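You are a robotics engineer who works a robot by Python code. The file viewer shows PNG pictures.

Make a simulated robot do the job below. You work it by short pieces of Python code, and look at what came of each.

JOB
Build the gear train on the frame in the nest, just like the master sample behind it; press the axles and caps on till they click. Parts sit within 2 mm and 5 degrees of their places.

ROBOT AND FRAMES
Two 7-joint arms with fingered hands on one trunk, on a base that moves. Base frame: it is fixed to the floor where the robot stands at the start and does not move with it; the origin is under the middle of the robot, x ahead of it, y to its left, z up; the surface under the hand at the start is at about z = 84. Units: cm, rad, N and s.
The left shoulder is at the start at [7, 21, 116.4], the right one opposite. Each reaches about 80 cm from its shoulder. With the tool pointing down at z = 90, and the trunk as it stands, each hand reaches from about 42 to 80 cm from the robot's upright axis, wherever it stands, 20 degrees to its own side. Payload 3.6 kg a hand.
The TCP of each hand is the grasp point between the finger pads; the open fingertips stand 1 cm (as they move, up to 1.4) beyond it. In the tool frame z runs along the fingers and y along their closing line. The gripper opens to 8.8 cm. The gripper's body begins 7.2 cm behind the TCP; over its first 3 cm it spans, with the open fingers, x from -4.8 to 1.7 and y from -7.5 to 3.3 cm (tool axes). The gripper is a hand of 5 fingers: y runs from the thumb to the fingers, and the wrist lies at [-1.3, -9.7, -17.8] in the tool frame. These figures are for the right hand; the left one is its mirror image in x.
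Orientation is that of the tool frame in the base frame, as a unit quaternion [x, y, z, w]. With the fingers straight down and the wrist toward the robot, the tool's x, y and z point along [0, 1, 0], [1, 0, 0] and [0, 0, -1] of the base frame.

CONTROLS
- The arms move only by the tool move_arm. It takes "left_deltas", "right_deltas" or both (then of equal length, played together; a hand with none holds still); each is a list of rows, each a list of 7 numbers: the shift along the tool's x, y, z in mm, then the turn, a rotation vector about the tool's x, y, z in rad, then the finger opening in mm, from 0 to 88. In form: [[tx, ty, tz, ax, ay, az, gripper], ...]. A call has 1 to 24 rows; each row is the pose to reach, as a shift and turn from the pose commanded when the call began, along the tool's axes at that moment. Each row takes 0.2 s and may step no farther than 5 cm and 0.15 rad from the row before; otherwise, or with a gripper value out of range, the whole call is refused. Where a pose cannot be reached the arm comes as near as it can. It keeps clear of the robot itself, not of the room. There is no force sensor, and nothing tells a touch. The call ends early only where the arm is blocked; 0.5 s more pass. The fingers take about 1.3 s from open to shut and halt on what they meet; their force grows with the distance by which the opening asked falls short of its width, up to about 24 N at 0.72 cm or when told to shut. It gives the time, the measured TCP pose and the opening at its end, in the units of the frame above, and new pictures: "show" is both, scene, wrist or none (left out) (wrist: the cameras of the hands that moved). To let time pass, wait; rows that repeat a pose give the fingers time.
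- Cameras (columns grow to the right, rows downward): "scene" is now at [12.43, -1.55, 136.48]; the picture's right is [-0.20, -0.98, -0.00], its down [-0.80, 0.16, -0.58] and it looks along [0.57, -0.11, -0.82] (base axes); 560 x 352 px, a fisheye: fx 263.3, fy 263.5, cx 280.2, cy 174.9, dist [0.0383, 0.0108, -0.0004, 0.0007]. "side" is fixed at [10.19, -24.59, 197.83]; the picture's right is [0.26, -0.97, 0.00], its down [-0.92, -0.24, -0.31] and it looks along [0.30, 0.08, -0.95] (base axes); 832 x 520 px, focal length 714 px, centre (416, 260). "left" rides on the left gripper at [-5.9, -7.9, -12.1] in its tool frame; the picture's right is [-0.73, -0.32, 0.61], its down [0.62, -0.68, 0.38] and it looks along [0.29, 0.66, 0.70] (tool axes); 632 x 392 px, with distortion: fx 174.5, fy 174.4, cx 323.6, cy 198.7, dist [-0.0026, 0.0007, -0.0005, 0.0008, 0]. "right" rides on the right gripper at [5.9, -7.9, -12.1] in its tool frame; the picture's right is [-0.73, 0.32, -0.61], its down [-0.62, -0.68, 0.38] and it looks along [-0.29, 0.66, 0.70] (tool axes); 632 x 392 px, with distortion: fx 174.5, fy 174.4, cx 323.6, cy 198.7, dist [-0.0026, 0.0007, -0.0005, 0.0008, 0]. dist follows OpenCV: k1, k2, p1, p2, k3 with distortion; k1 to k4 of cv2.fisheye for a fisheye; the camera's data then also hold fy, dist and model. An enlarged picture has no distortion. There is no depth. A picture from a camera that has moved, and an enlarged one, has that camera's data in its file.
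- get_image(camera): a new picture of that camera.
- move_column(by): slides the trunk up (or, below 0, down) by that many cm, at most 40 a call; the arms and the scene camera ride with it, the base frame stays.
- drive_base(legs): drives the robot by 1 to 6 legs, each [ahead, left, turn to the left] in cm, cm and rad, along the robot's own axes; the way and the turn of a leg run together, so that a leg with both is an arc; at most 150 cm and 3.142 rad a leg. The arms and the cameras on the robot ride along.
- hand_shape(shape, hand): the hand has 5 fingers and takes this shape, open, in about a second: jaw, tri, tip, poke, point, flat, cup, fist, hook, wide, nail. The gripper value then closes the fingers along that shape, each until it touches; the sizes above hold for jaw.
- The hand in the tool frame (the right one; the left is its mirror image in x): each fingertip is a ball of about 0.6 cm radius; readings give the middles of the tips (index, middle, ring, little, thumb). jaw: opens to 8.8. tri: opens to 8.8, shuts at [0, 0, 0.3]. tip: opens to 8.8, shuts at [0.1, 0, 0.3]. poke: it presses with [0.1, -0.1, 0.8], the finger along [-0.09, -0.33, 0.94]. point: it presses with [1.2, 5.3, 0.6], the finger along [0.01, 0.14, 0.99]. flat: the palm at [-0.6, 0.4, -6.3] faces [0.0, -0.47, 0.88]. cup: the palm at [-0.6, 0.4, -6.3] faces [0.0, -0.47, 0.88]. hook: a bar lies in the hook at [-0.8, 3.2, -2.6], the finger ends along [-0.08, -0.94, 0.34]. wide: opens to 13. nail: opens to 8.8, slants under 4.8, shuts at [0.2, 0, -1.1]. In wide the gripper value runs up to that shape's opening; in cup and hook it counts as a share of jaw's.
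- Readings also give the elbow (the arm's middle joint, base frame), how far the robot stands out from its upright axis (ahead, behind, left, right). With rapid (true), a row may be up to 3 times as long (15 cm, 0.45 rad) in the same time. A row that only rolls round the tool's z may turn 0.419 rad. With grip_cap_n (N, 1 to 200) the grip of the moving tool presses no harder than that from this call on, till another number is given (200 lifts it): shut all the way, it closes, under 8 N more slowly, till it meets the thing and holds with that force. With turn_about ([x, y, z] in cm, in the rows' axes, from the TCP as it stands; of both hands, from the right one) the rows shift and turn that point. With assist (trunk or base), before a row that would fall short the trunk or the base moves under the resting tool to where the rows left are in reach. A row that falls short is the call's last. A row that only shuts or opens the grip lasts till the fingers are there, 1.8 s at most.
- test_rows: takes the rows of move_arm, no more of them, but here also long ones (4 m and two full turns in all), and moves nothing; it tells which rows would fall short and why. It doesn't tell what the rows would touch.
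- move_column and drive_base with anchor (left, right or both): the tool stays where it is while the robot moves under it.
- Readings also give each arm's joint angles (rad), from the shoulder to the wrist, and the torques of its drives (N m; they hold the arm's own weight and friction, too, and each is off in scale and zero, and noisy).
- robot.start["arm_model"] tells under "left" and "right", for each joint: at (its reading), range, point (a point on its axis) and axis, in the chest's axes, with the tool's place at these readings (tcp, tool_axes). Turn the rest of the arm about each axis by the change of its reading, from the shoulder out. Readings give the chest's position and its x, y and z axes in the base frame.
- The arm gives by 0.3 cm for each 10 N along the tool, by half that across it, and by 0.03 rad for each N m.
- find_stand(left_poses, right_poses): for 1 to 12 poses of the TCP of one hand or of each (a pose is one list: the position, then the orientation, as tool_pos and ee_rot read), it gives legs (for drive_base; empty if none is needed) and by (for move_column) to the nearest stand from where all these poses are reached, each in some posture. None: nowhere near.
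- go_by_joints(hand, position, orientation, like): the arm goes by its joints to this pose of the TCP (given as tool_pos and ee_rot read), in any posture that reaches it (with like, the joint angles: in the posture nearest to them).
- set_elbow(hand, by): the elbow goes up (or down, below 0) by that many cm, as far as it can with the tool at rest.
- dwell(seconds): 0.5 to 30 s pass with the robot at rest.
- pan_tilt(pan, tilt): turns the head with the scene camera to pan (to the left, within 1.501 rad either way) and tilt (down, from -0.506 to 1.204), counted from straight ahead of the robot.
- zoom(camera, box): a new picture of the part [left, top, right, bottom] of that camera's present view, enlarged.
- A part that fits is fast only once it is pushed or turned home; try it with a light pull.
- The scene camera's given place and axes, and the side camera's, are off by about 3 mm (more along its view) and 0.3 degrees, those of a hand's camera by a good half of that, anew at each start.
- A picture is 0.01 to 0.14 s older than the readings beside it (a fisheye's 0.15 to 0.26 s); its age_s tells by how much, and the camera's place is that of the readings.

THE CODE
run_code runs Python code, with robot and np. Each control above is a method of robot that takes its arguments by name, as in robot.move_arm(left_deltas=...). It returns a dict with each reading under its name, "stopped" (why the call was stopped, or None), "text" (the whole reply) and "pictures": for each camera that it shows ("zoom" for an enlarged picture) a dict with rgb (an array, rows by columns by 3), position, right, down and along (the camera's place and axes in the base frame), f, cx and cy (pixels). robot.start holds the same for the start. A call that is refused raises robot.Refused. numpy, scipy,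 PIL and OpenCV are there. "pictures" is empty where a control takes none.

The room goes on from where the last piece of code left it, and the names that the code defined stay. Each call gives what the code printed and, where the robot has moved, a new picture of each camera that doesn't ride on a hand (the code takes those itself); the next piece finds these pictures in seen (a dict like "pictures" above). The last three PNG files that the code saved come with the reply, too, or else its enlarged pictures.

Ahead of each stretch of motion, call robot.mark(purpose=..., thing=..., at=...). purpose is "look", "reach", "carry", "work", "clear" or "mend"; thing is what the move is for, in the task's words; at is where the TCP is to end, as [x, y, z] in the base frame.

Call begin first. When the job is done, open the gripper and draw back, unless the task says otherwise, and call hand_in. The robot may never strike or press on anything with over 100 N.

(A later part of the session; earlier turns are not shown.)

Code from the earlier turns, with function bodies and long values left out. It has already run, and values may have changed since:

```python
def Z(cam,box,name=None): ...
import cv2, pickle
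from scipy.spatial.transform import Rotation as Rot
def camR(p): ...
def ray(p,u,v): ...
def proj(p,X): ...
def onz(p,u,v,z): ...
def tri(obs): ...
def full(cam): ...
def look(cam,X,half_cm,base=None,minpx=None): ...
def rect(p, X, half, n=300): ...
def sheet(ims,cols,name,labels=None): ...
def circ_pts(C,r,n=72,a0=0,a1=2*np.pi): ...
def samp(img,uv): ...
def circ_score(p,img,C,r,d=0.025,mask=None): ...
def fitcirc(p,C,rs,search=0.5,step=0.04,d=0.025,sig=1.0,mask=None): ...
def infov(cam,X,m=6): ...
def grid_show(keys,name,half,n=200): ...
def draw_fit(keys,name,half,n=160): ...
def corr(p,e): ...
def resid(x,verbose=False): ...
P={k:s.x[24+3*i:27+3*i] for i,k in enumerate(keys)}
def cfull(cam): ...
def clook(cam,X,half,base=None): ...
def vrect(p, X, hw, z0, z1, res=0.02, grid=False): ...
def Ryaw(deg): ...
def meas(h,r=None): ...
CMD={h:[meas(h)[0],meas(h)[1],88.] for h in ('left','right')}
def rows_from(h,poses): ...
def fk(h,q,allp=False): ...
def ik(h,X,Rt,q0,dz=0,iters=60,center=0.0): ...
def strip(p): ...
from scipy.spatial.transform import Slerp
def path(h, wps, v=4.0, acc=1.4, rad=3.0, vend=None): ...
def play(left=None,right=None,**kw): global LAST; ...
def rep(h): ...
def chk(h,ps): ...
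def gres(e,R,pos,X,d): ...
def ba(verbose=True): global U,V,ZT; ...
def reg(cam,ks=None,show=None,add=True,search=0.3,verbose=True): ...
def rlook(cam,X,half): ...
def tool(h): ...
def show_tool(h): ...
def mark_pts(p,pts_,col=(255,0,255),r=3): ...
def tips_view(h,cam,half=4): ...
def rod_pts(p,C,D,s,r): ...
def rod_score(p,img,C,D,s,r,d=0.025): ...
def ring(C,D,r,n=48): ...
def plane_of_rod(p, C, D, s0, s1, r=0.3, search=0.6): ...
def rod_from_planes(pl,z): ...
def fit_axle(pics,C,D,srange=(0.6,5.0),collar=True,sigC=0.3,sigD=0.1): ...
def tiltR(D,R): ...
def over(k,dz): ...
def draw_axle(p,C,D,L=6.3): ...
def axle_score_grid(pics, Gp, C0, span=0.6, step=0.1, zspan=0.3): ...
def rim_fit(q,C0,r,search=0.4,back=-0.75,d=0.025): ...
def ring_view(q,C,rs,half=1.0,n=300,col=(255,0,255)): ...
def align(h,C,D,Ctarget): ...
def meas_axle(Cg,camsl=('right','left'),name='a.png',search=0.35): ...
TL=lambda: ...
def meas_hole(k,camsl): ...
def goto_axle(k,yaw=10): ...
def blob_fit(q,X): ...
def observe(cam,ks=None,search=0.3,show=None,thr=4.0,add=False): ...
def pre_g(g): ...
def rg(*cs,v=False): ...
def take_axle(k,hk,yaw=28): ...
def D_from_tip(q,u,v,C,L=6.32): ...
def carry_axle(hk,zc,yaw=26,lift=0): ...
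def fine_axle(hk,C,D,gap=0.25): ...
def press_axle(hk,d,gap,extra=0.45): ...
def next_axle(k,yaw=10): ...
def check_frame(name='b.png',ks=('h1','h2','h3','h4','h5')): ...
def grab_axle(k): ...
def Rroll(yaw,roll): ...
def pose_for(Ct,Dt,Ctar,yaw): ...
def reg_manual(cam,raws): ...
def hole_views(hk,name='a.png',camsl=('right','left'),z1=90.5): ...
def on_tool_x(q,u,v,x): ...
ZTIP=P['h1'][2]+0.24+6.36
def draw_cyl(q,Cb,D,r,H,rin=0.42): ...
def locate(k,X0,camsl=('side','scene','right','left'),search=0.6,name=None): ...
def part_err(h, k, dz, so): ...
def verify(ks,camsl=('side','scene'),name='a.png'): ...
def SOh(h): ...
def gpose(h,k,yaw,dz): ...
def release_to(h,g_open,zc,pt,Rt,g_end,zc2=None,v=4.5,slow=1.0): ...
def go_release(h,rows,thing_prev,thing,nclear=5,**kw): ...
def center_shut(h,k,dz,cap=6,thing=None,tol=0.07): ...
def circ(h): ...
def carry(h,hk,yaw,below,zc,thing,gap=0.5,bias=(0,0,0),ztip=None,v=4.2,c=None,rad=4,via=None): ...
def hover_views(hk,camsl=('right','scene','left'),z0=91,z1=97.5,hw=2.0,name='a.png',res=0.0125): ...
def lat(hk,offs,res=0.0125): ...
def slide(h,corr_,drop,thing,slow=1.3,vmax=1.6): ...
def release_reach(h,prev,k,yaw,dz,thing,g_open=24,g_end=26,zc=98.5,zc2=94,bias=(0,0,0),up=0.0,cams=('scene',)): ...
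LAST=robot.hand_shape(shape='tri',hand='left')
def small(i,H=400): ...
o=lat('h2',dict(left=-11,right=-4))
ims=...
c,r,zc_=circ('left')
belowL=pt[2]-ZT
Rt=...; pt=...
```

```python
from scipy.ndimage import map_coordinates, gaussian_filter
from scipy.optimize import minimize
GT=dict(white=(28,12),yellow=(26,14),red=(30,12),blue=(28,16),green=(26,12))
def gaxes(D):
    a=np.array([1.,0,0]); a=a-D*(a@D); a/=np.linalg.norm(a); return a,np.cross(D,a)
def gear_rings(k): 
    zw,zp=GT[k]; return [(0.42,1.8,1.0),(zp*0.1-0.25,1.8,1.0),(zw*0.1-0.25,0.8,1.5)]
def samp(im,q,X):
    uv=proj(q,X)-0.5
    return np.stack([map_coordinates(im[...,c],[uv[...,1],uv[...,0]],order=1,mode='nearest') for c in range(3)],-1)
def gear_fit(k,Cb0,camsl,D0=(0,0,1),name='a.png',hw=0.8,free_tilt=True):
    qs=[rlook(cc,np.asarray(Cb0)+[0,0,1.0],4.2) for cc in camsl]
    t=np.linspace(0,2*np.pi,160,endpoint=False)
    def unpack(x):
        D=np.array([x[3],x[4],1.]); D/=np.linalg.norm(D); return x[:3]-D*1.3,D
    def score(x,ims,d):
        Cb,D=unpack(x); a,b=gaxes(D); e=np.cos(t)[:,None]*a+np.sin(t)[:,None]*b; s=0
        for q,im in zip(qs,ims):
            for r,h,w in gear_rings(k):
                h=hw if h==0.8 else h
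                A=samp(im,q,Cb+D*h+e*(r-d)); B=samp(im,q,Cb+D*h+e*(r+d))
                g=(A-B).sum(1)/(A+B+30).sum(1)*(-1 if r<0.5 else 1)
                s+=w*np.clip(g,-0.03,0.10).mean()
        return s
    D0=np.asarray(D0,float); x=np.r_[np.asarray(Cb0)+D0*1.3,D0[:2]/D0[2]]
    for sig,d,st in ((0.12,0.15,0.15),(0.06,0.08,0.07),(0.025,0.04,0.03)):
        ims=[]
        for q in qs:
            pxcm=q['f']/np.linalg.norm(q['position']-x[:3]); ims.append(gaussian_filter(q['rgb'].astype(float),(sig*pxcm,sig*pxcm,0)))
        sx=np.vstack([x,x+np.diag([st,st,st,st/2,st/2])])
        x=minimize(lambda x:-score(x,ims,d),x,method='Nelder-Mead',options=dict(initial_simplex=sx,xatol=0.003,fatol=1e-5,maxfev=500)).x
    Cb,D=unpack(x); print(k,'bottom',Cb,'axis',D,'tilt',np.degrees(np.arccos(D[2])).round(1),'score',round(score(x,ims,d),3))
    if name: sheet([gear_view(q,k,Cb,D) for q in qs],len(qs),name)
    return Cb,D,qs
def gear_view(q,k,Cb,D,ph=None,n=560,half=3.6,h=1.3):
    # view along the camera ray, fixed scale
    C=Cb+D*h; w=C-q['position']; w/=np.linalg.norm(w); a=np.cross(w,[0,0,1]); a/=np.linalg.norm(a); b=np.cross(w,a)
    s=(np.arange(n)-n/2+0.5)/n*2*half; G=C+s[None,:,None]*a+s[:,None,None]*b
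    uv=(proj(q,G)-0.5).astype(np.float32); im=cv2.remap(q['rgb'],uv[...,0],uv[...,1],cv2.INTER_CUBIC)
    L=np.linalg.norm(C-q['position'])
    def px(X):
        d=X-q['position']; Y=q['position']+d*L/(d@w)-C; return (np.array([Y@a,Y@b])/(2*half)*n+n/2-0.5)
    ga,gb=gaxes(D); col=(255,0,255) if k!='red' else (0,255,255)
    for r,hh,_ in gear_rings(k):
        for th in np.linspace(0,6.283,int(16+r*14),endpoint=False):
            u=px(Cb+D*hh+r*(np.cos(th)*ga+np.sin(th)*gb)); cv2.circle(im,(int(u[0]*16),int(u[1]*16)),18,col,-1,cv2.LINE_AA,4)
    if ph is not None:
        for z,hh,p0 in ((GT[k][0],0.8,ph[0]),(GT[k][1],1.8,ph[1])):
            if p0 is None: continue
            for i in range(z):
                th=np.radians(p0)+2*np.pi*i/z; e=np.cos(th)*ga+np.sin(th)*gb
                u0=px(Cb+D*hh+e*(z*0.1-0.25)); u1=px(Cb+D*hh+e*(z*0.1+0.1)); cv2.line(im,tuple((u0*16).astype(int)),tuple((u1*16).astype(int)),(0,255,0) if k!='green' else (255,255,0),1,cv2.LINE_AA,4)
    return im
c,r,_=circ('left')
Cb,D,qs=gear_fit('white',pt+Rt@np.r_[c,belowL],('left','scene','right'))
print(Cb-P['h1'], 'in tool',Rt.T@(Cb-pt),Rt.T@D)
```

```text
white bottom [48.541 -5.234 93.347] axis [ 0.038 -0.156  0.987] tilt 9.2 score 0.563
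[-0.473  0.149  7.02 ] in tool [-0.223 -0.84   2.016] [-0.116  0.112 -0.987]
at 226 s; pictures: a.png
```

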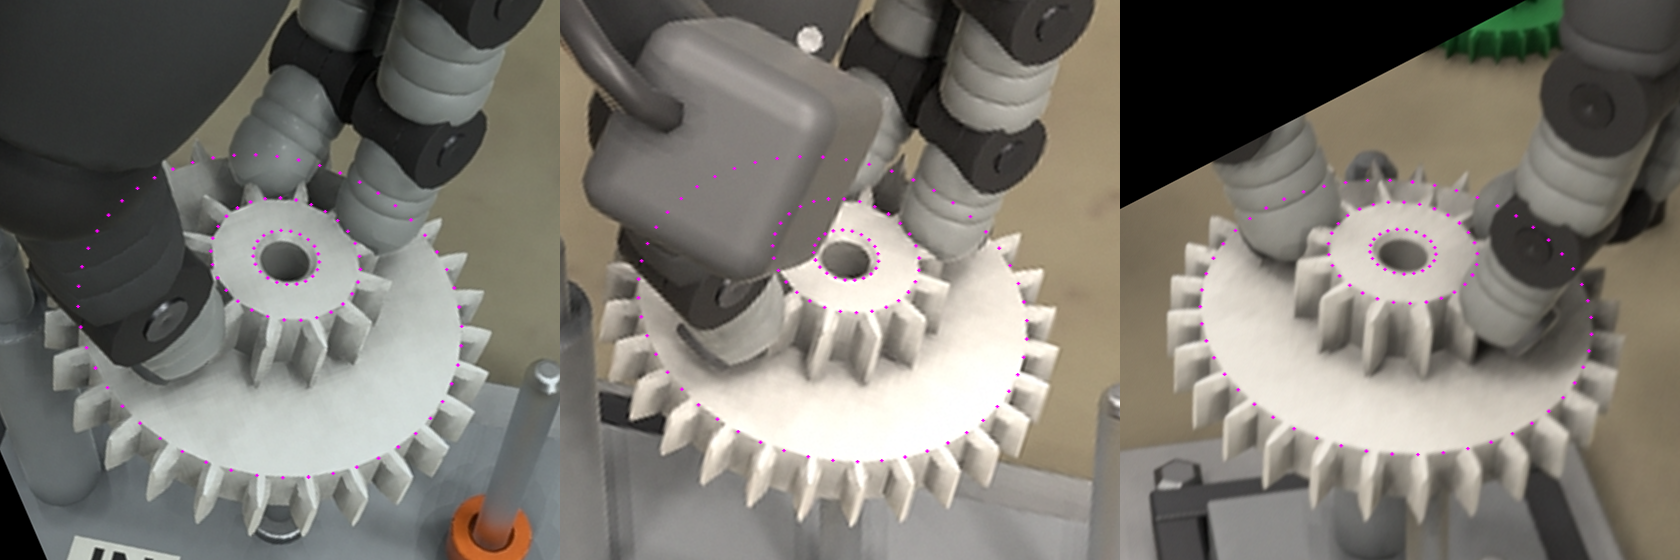

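```python
def gear_level(h,k,hk,Cb,D,gap=0.3,dyaw=0.0,n=3,thing=None,off=(0,0,0)):
    tgt=np.r_[P[hk][:2],ZTIP+gap]+off
    p,R=tool(h); Rc=Rot.from_euler('z',dyaw,degrees=True).as_matrix()@tiltR(D,np.eye(3)).T
    p2=CMD[h][0]+(tgt+Rc@(p-Cb)-p); R2=Rc@CMD[h][1]
    p0,R0_,g=CMD[h]; sl=Slerp([0,1],Rot.from_matrix([R0_,R2]))
    rows=[(p0+(p2-p0)*s,sl(s).as_matrix(),g) for s in (np.arange(1,n+1)/n)]
    robot.mark(purpose='carry',thing=thing or k+' gear onto its axle',at=p2.tolist())
    if chk(h,rows+[(p2-[0,0,6],R2,g)]): play(**{h:rows+[rows[-1]]})
    rg('scene','left','right'); show_tool(h); print(LAST[h+'_fingertips'])
    return tgt
tgt=gear_level('left','white','h1',Cb,D,thing='white gear onto axle 1')
Cb,D,qs=gear_fit('white',tgt,('left','scene','right')); print(Cb-P['h1'])
```

```text
left t 227.5 pos [49.78 -5.23 95.25] err [-0.181  0.333  0.055] rot err [-0.003 -0.005 -0.   ] open 1.26 q [ 1.68  0.81 -1.85  2.21  0.84 -0.86  1.22] chest z 115.99
Traceback (most recent call last):
  File "code49", line 46, in rg
    for cc in cs: reg(cc,TL(),add=False,verbose=v)
                  ~~~^^^^^^^^^^^^^^^^^^^^^^^^^^^^^
  File "code24", line 41, in reg
    o,g=observe(cam,ks,search=search,show=show,add=False,thr=4.5)
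        ~~~~~~~^^^^^^^^^^^^^^^^^^^^^^^^^^^^^^^^^^^^^^^^^^^^^^^^^^
  File "code49", line 36, in observe
    C,sc=blob_fit(p,X) if k in BO else fitcirc(p,X,RS[k],search=search,step=0.04,d=0.03)
                                       ~~~~~~~^^^^^^^^^^^^^^^^^^^^^^^^^^^^^^^^^^^^^^^^^^
  File "code8", line 20, in fitcirc
    a=samp(img,proj(p,O[:,None]+circ_pts(C,r-max(d,step*.7),36)[None])); b=samp(img,proj(p,O[:,None]+circ_pts(C,r+max(d,step*.7),36)[None]))
TypeError: samp() missing 1 required positional argument: 'X'
at 227 s; pictures: scene, side, 3778_zoom.png, 3779_zoom.png, 3780_zoom.png
```

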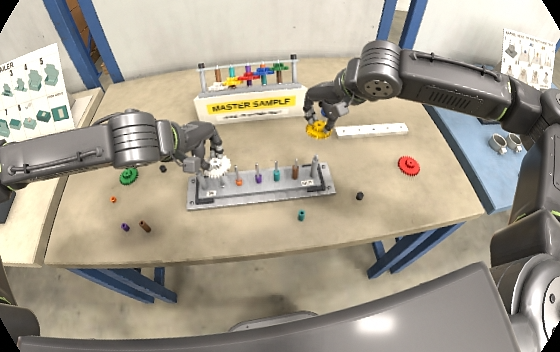

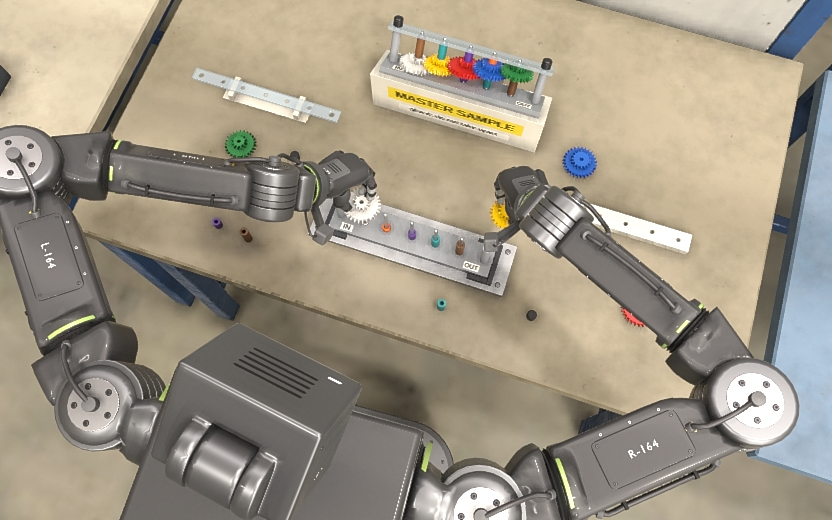

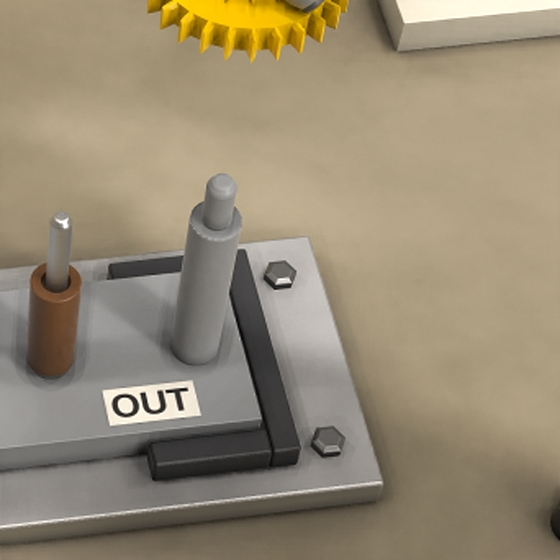

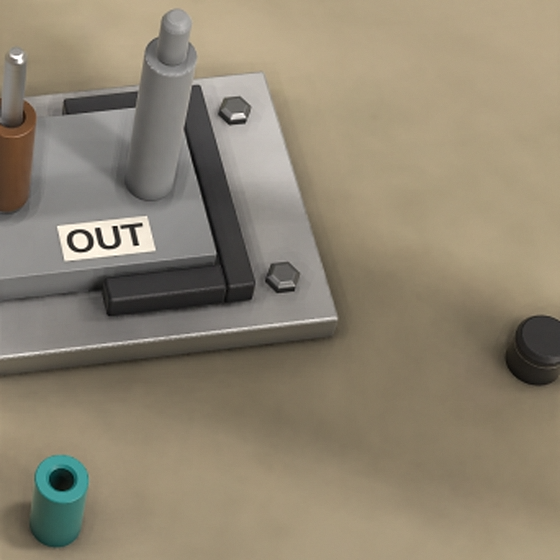

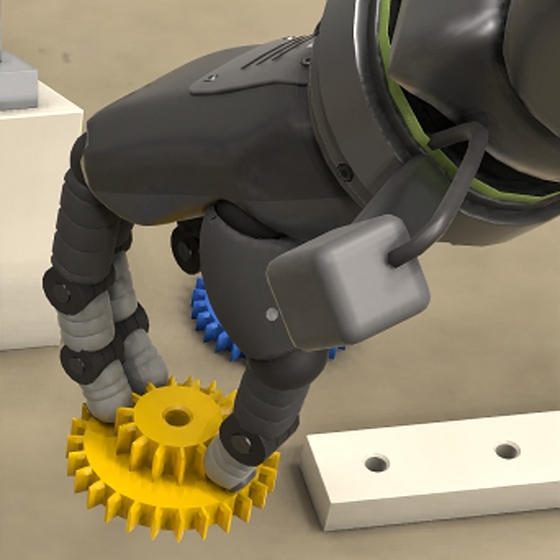

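```python
import linecache
def samp(img,uv,X=None):
    if X is not None: uv=proj(uv,X)
    return np.stack([map_coordinates(img[...,k],[uv[...,1]-0.5,uv[...,0]-0.5],order=1,mode='nearest') for k in range(img.shape[2])],-1)
rg('scene','left','right',v=True); show_tool('left'); print(LAST['left_fingertips'])
Cb,D,qs=gear_fit('white',np.r_[P['h1'][:2],ZTIP+0.35],('left','scene','right')); print(Cb-P['h1'])
```

```text
scene reg ['b1', 'b2', 'b3', 'b4', 'brA', 'capA', 'capB', 'green', 'orA', 'puA', 'red', 'teA'] G world [ 0.026 -0.012 -0.136] [ 0.039  0.041 -0.009] max 0.062
left reg ['b1', 'b2', 'blue', 'capA', 'capB', 'red', 'teA'] G world [-0.009 -0.024 -0.017] [-0.034  0.03   0.098] max 0.033
right reg ['b3', 'b4', 'teA'] G world [ 0.062  0.081 -0.008] [ 0.042 -0.022 -0.042] max 0.013
left cam-tool [49.787 -5.26  95.326] minus cmd [-0.175  0.303  0.131] minus reading [ 0.007 -0.03   0.076] rot [-0.001 -0.005 -0.   ]
[[-0.81, 0.8, 0.42], [0.9, 0.6, 0.33], [2.0, -0.34, -5.41], [3.07, -0.48, -5.85], [0.14, -2.17, 0.14]]
white bottom [49.043 -5.297 93.22 ] axis [ 0.003 -0.025  1.   ] tilt 1.5 score 0.582
[0.029 0.086 6.894]
at 227 s; pictures: a.png
```

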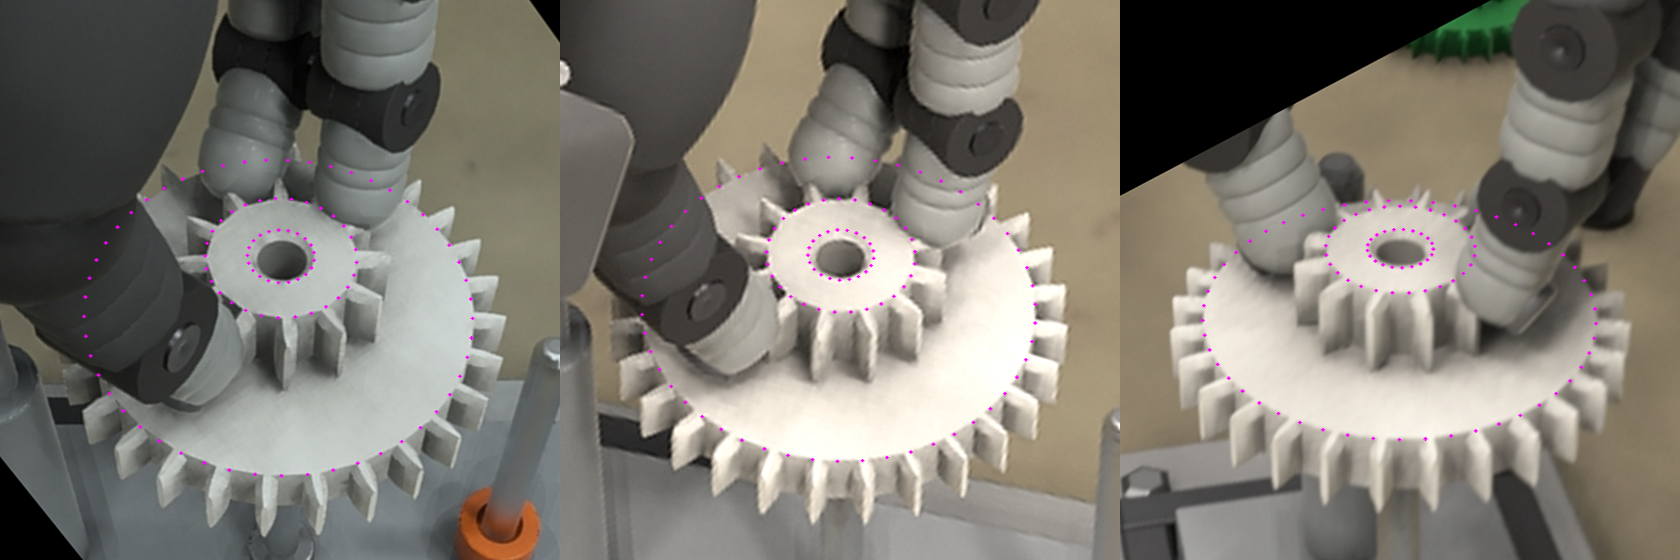

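```python
def thread(h,hk,Cb,D,zs,thing,dyaw=0.0,off=(0,0,0)):
    # gear bottom goes through the heights zs on the axle's line
    p,R=tool(h); Rc=Rot.from_euler('z',dyaw,degrees=True).as_matrix()@tiltR(D,np.eye(3)).T
    rows=[(CMD[h][0]+(np.r_[P[hk][:2],z]+off+Rc@(p-Cb)-p),Rc@CMD[h][1],CMD[h][2]) for z in zs]
    robot.mark(purpose='carry',thing=thing,at=rows[-1][0].tolist())
    if chk(h,rows): play(**{h:rows+[rows[-1]]})
    rg('scene','left','right'); show_tool(h); print(LAST[h+'_fingertips'])
thread('left','h1',Cb,D,[93.1,92.8,92.4,91.8,91.0,90.4],'white gear down axle 1')
Cb,D,qs=gear_fit('white',np.r_[P['h1'][:2],90.4],('left','scene','right')); print(Cb-P['h1'])
```

```text
left t 229.0 pos [49.89 -5.68 94.13] err [-0.037 -0.085  1.754] rot err [-0.019 -0.024 -0.003] open 0.9 q [ 1.61  0.82 -1.84  2.19  0.75 -0.82  1.25] chest z 116.04
left cam-tool [49.8   -5.578 94.255] minus cmd [-0.126  0.017  1.88 ] minus reading [-0.09   0.102  0.125] rot [-0.016 -0.023 -0.003]
[[-0.77, 0.58, 0.38], [0.7, 0.68, 0.27], [2.0, -0.34, -5.41], [3.15, -0.53, -5.8], [-0.16, -1.74, 0.2]]
white bottom [48.835 -6.119 90.708] axis [0.288 0.227 0.93 ] tilt 21.5 score 0.18
[-0.18  -0.737  4.381]
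at 229 s; pictures: scene, side, a.png
```

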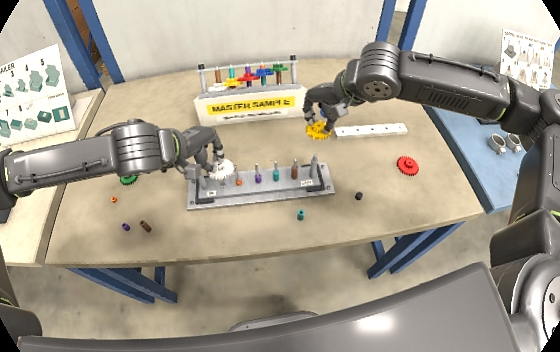

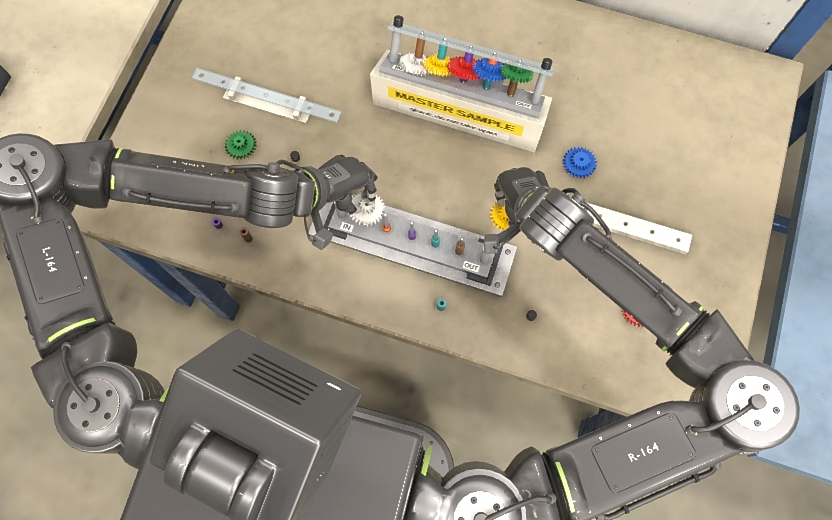

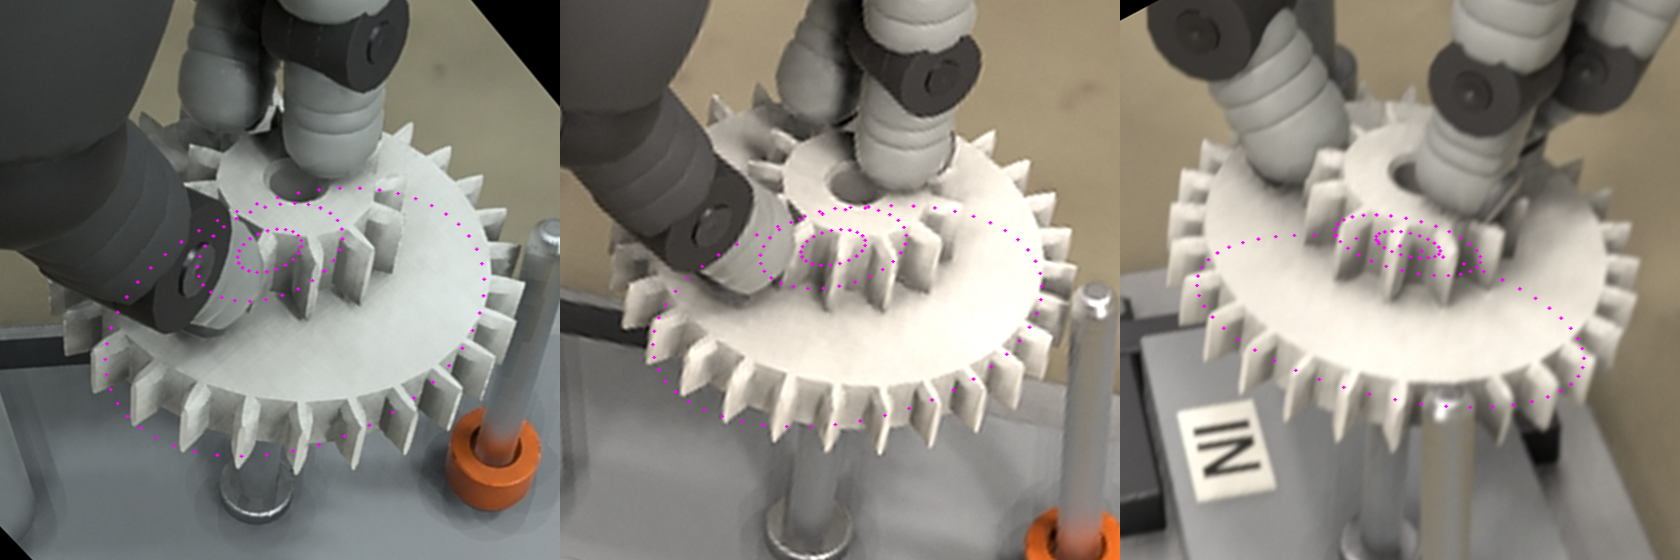

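```python
print(LAST['text'][:1500])
X=np.r_[P['h1'][:2],93.0]
ims=[small(rlook(cc,X+[0,1.5,1],7)['rgb'],600) for cc in ('scene','right','side','left')]
sheet(ims,2,'a.png')
Cb,D,qs=gear_fit('white',np.r_[P['h1'][:2],92.0],('left','scene','right'),name='b.png'); print(Cb-P['h1'])
```

```text
clock: 229.0
left_tool_pos: [49.89, -5.68, 94.13]
left_ee_rot: [0.862, 0.495, -0.022, 0.103]
left_opening: 0.9
left_shape: tri
left_fingertips: [[-0.77, 0.58, 0.38], [0.7, 0.68, 0.27], [2.0, -0.34, -5.41], [3.15, -0.53, -5.8], [-0.16, -1.74, 0.2]]
left_joint angles: [1.609, 0.824, -1.84, 2.194, 0.749, -0.817, 1.25]
left_joint torques: [-6.31, -0.37, -12.13, -0.06, 2.72, -2.83, -0.62]
left_elbow: [32.9, 31.21, 116.06]
right_tool_pos: [52.92, -27.44, 97.54]
right_ee_rot: [0.516, 0.857, 0.001, -0.001]
right_opening: 2.27
right_shape: tri
right_fingertips: [[0.76, 1.34, 0.26], [-0.65, 1.42, 0.28], [-2.1, -0.35, -5.33], [-3.08, -0.5, -5.87], [0.01, -2.33, 0.19]]
right_joint angles: [1.703, 1.047, -1.754, 2.096, 1.196, -0.949, 0.702]
right_joint torques: [10.97, -0.6, 6.14, -1.03, -0.14, 0.54, 0.04]
right_elbow: [27.63, -56.35, 118.07]
left joints allow a turn about the tool's z of: [0.524, -2.618]
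trunk travel left (down, up): [-69.4, 24.6]
robot x, y, heading: [2.64, -10.59, 0.002]
stands out: [54.5, 26.7, 48.4, 53.0]
chest position: [2.87, -10.57, 116.04]
chest axes: [[1.0, 0.0, 0.0011], [0.0, 1.0, 0.001], [-0.0011, -0.001, 1.0]]
head pan, tilt: [-0.197, 0.951]
white bottom [49.006 -5.371 92.146] axis [-0.159  0.142  0.977] tilt 12.3 score 0.2
[-0.008  0.012  5.82 ]
at 229 s; pictures: a.png, b.png
```

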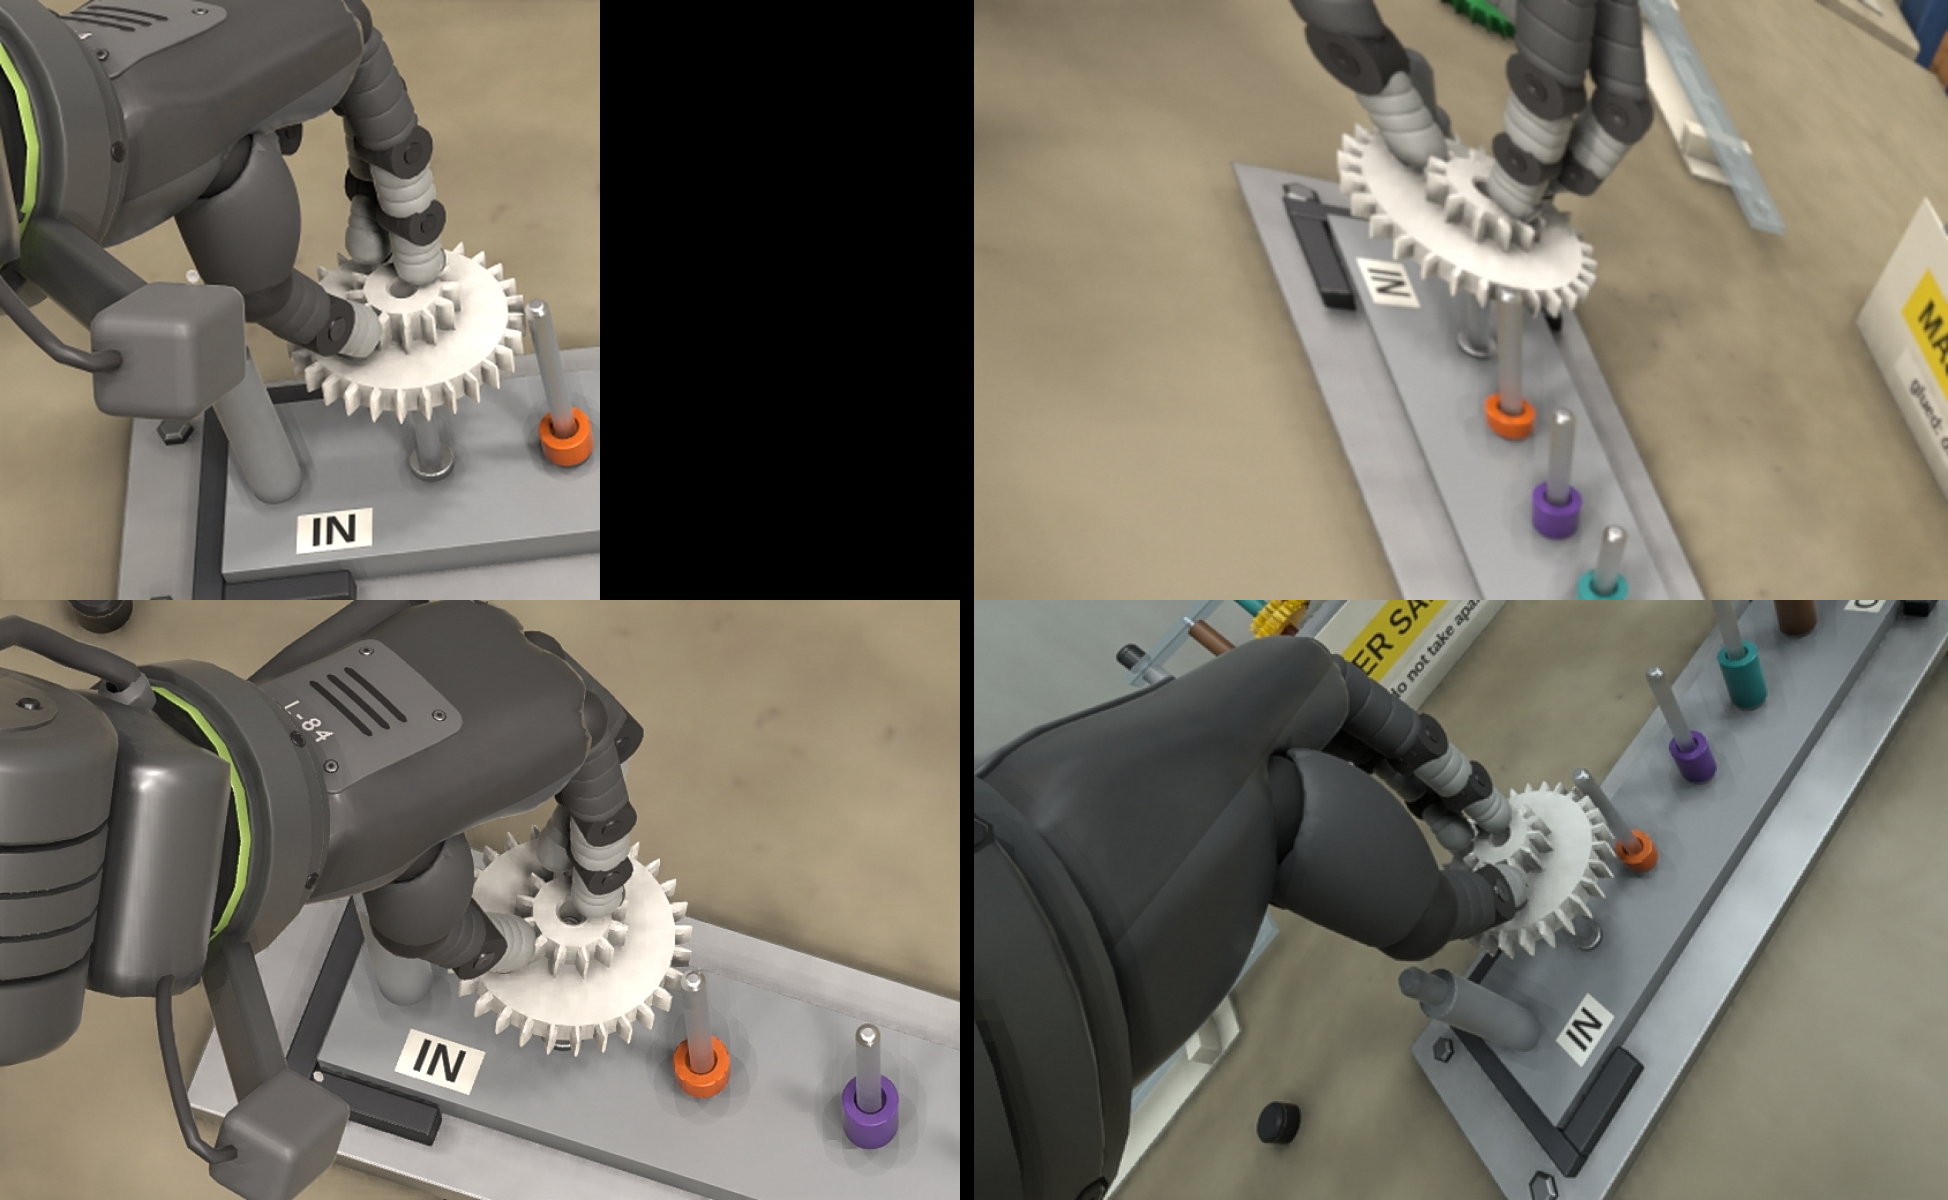

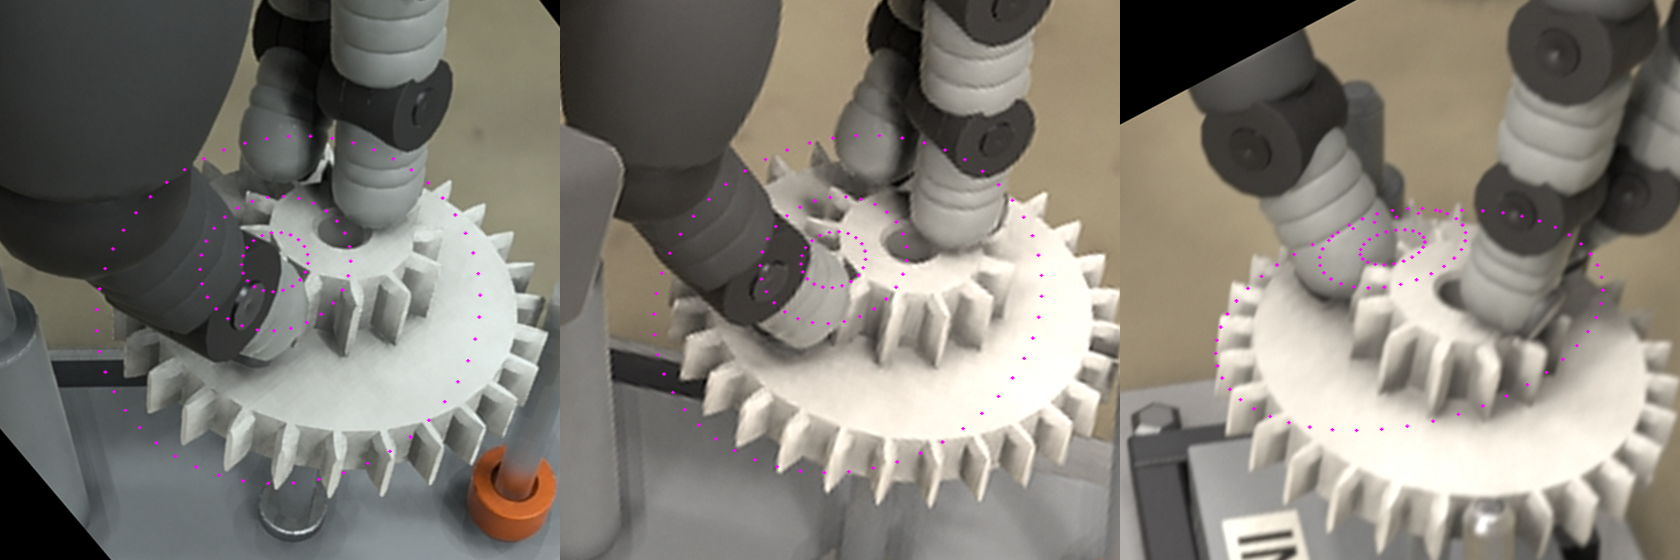

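```python
Cb,D,qs=gear_fit('white',np.r_[P['h1'][:2]+[0.1,-0.2],91.8],('left','scene','right','side'),D0=(0.2,-0.08,1),name=None); print(Cb-P['h1'])
sheet([gear_view(q,'white',Cb,D,n=480) for q in qs],4,'b.png')
ims=[]
for cc in ('scene','left','right'):
    for k in ('h1','h2'):
        q=rlook(cc,P[k]+[0,0,3.3],4.5); q['rgb']=draw_axle(q,P[k]+[0,0,0.24],np.array([0,0,1.]))
        ims.append(vrect(q,P[k],1.5,85.2,93.8,0.012,True))
sheet(ims,6,'a.png')
pt,Rt=tool('left'); print([ (pt+Rt@np.array(t)).round(2) for t in LAST['left_fingertips']])
```

```text
white bottom [49.181 -5.825 91.939] axis [ 0.115 -0.117  0.986] tilt 9.5 score 0.663
[ 0.166 -0.442  5.612]
[array([49.93, -6.59, 94.08]), array([50.76, -5.37, 94.  ]), array([50.18, -2.65, 99.22]), array([50.58, -1.5 , 99.41]), array([48.24, -4.9 , 93.81])]
at 229 s; pictures: b.png, a.png
```

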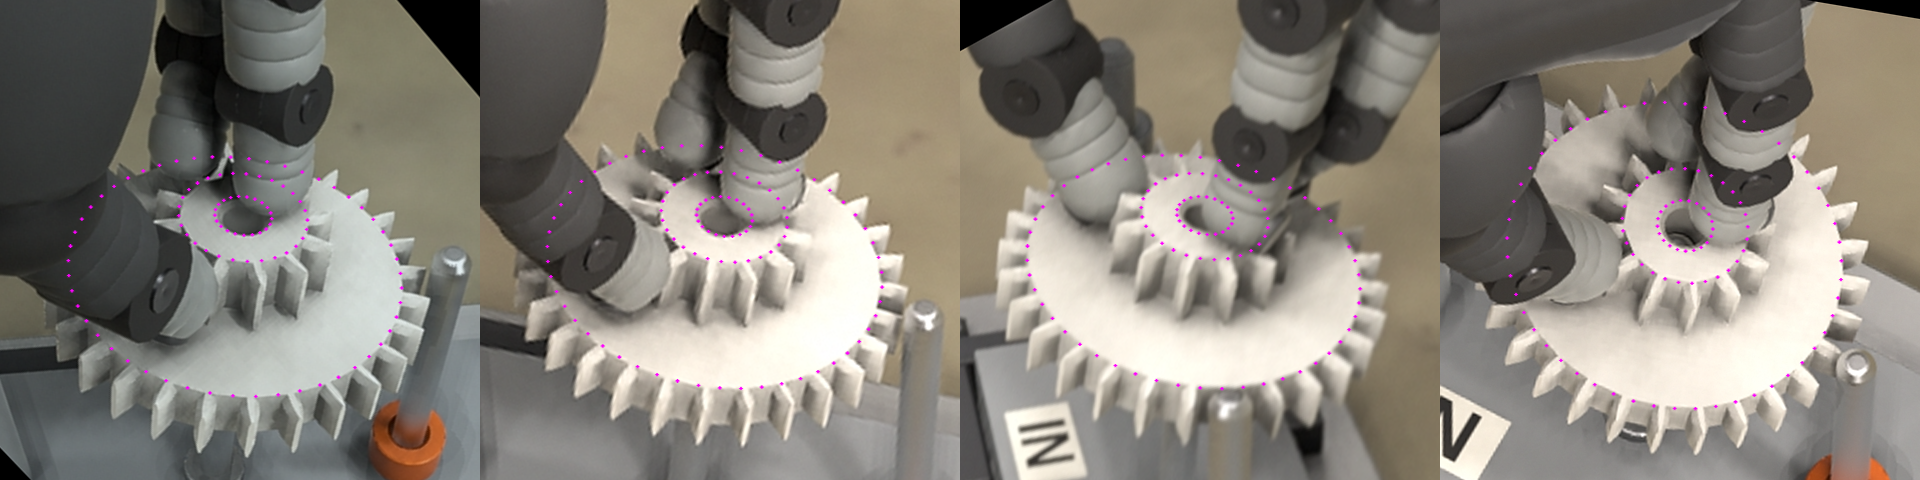

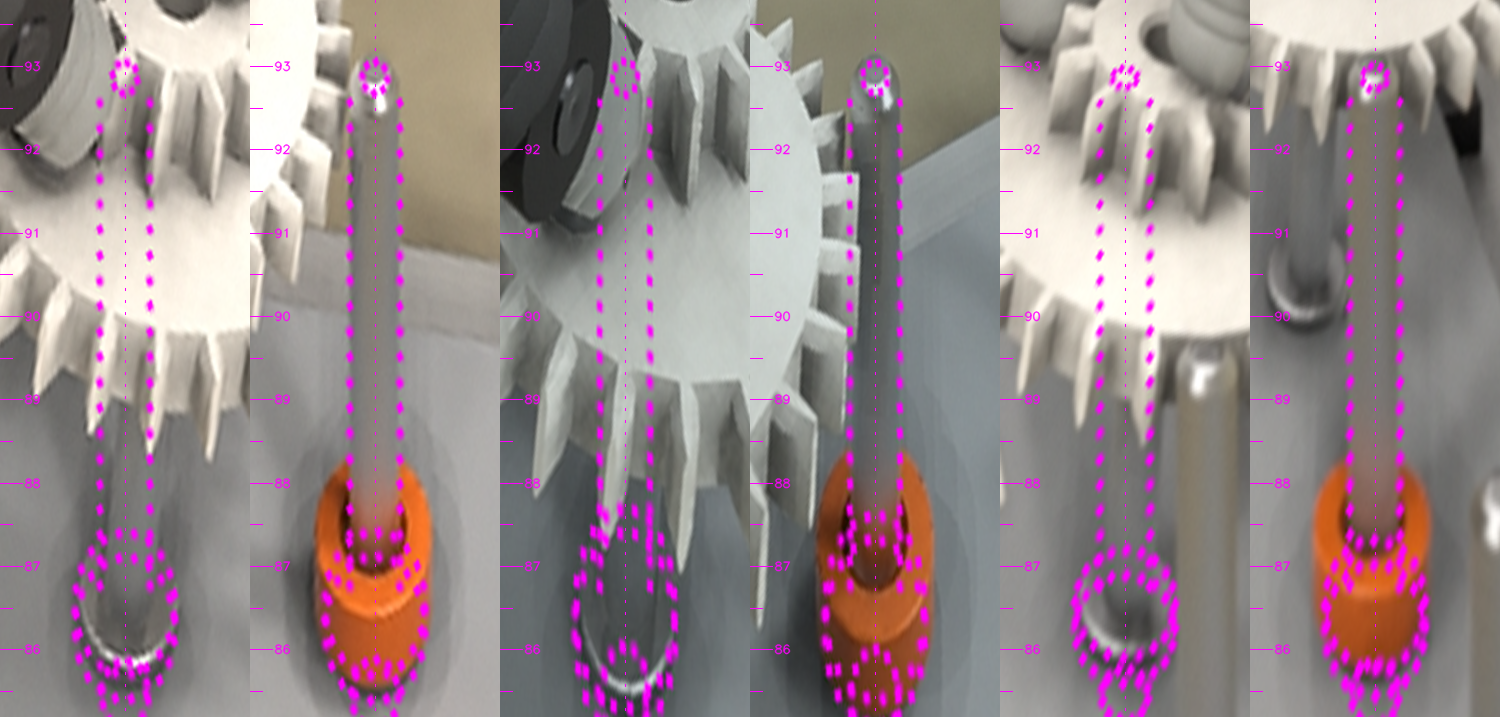

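```python
p,R,g=CMD['left']
robot.mark(purpose='mend',thing='white gear cocked on axle 1',at=(p+[0,0,1.9]).tolist())
play(left=[(p+[0,0,0.9],R,0),(p+[0,0,1.6],R,14),(p+[0,0,1.9],R,28),(p+[0,0,1.9],R,42)])
rg('scene','left','right'); show_tool('left'); print(LAST['left_fingertips'])
X=np.r_[P['h1'][:2],90.5]
ims=[small(rlook(cc,X+[0,0,0],7)['rgb'],600) for cc in ('scene','right','side','left')]
sheet(ims,2,'a.png')
```

```text
left t 230.5 pos [49.78 -5.4  94.3 ] err [-0.147  0.195  0.024] rot err [-0.004 -0.004 -0.002] open 4.06 q [ 1.62  0.82 -1.84  2.2   0.79 -0.84  1.24] chest z 116.1
left cam-tool [49.733 -5.378 94.381] minus cmd [-0.194  0.217  0.106] minus reading [-0.047  0.022  0.081] rot [-0.002 -0.005 -0.   ]
[[-0.65, 2.65, 0.39], [0.73, 2.71, 0.26], [2.13, -0.57, -4.7], [3.06, -0.64, -5.08], [0.01, -2.66, 0.17]]
at 231 s; pictures: scene, side, a.png
```

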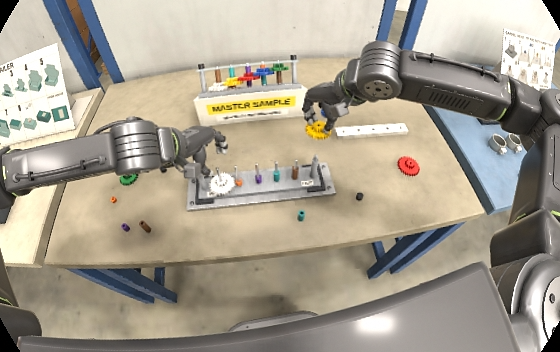

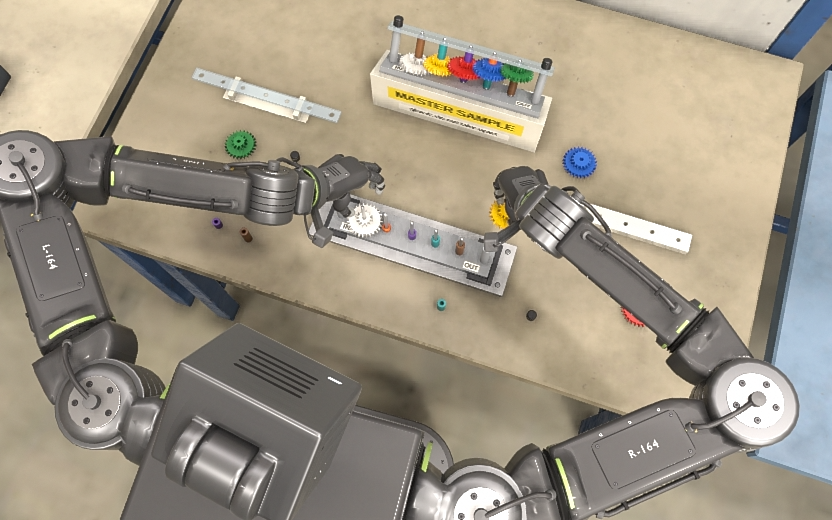

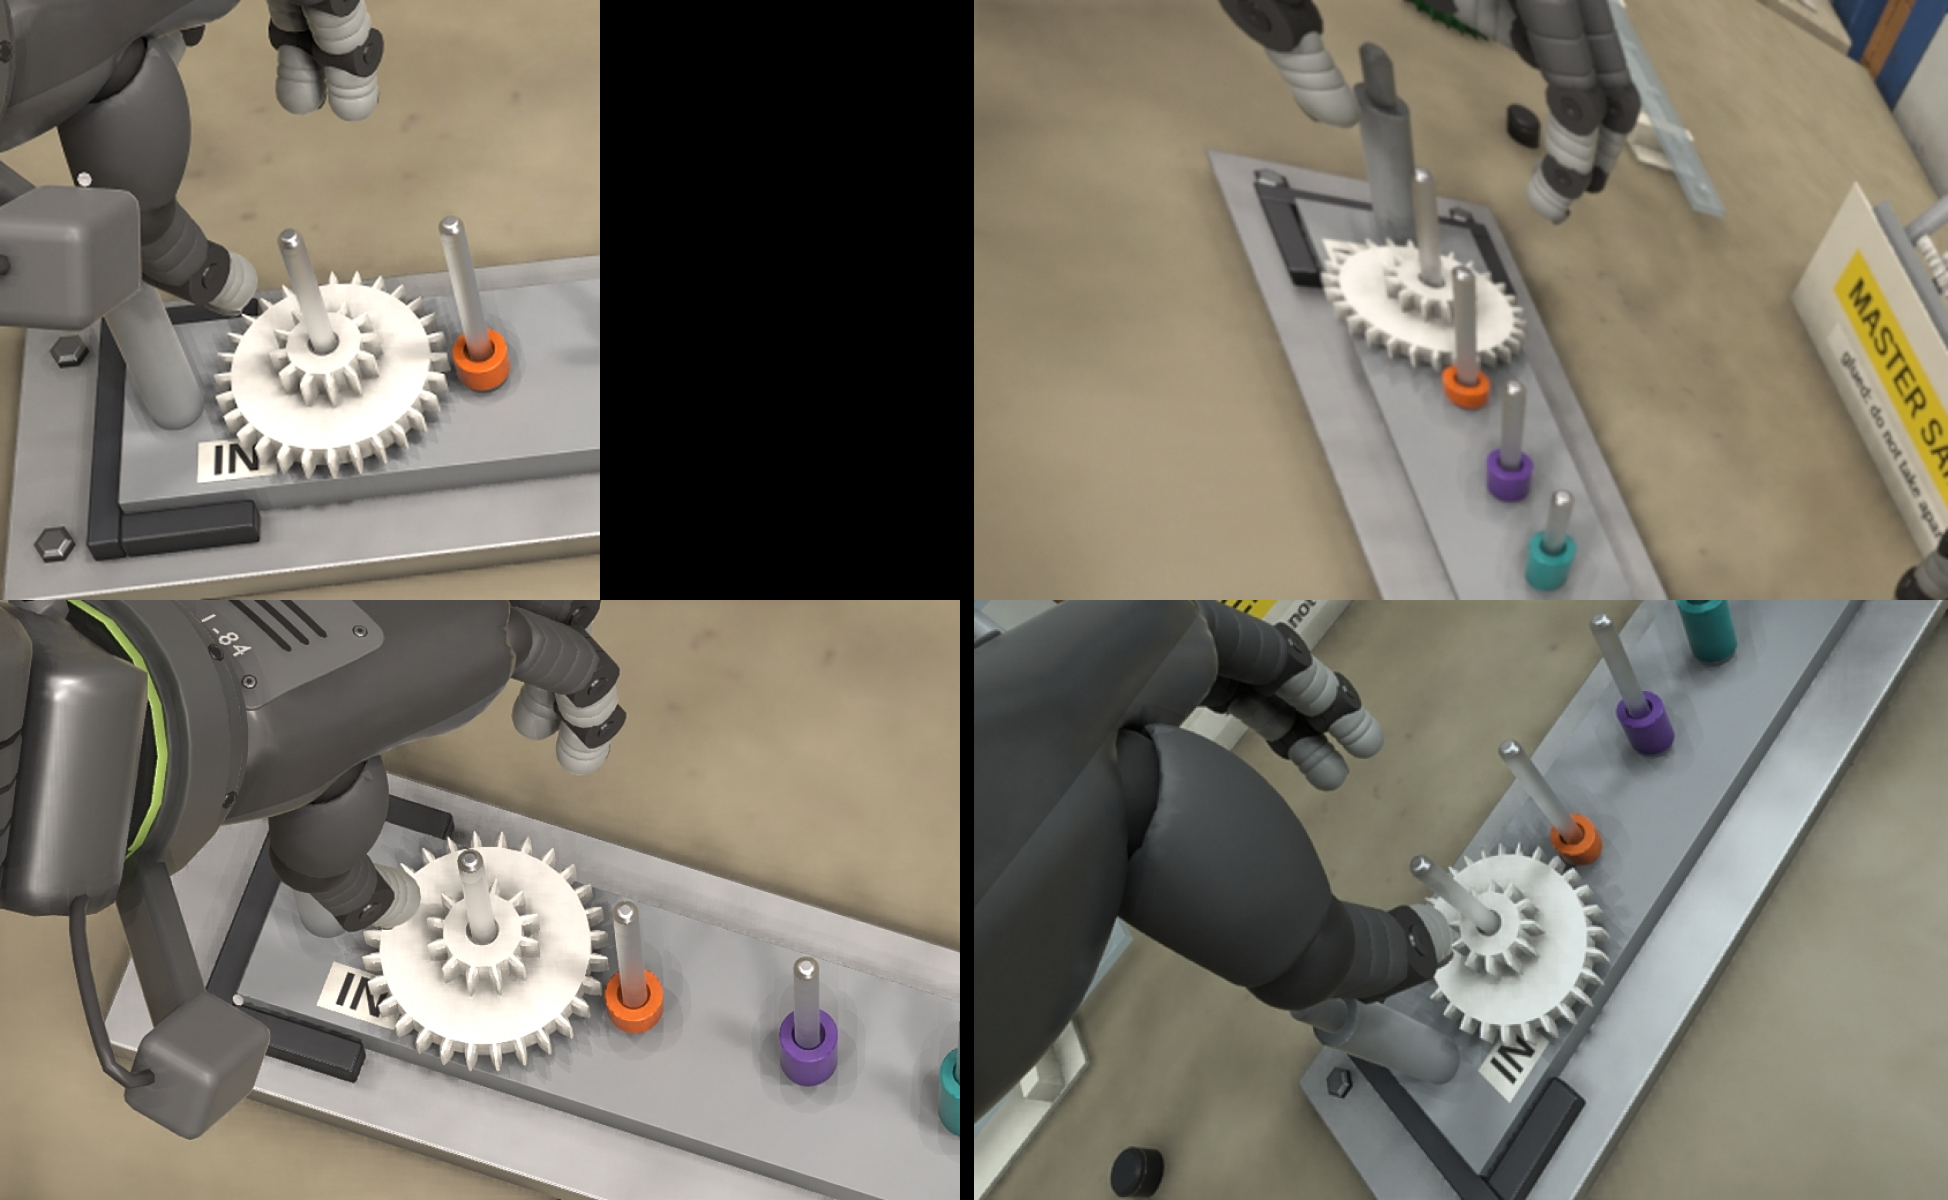

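```python
rg('side')
Cb,D,qs=gear_fit('white',P['h1']+[0,0,0.24],('left','scene','right','side'),name=None); print(Cb-P['h1'])
sheet([gear_view(q,'white',Cb,D,n=480) for q in qs],4,'b.png')
ims=[]
for cc in ('scene','left','right'):
    for k in ('h1','h2','h3'):
        q=rlook(cc,P[k]+[0,0,3.3],4.5); q['rgb']=draw_axle(q,P[k]+[0,0,0.24],np.array([0,0,1.]))
        ims.append(vrect(q,P[k],1.2,85.2,93.8,0.012,True))
sheet(ims,9,'a.png')
```

```text
white bottom [49.018 -5.344 86.723] axis [-0.004 -0.006  1.   ] tilt 0.4 score 0.946
[0.004 0.039 0.397]
at 231 s; pictures: b.png, a.png
```

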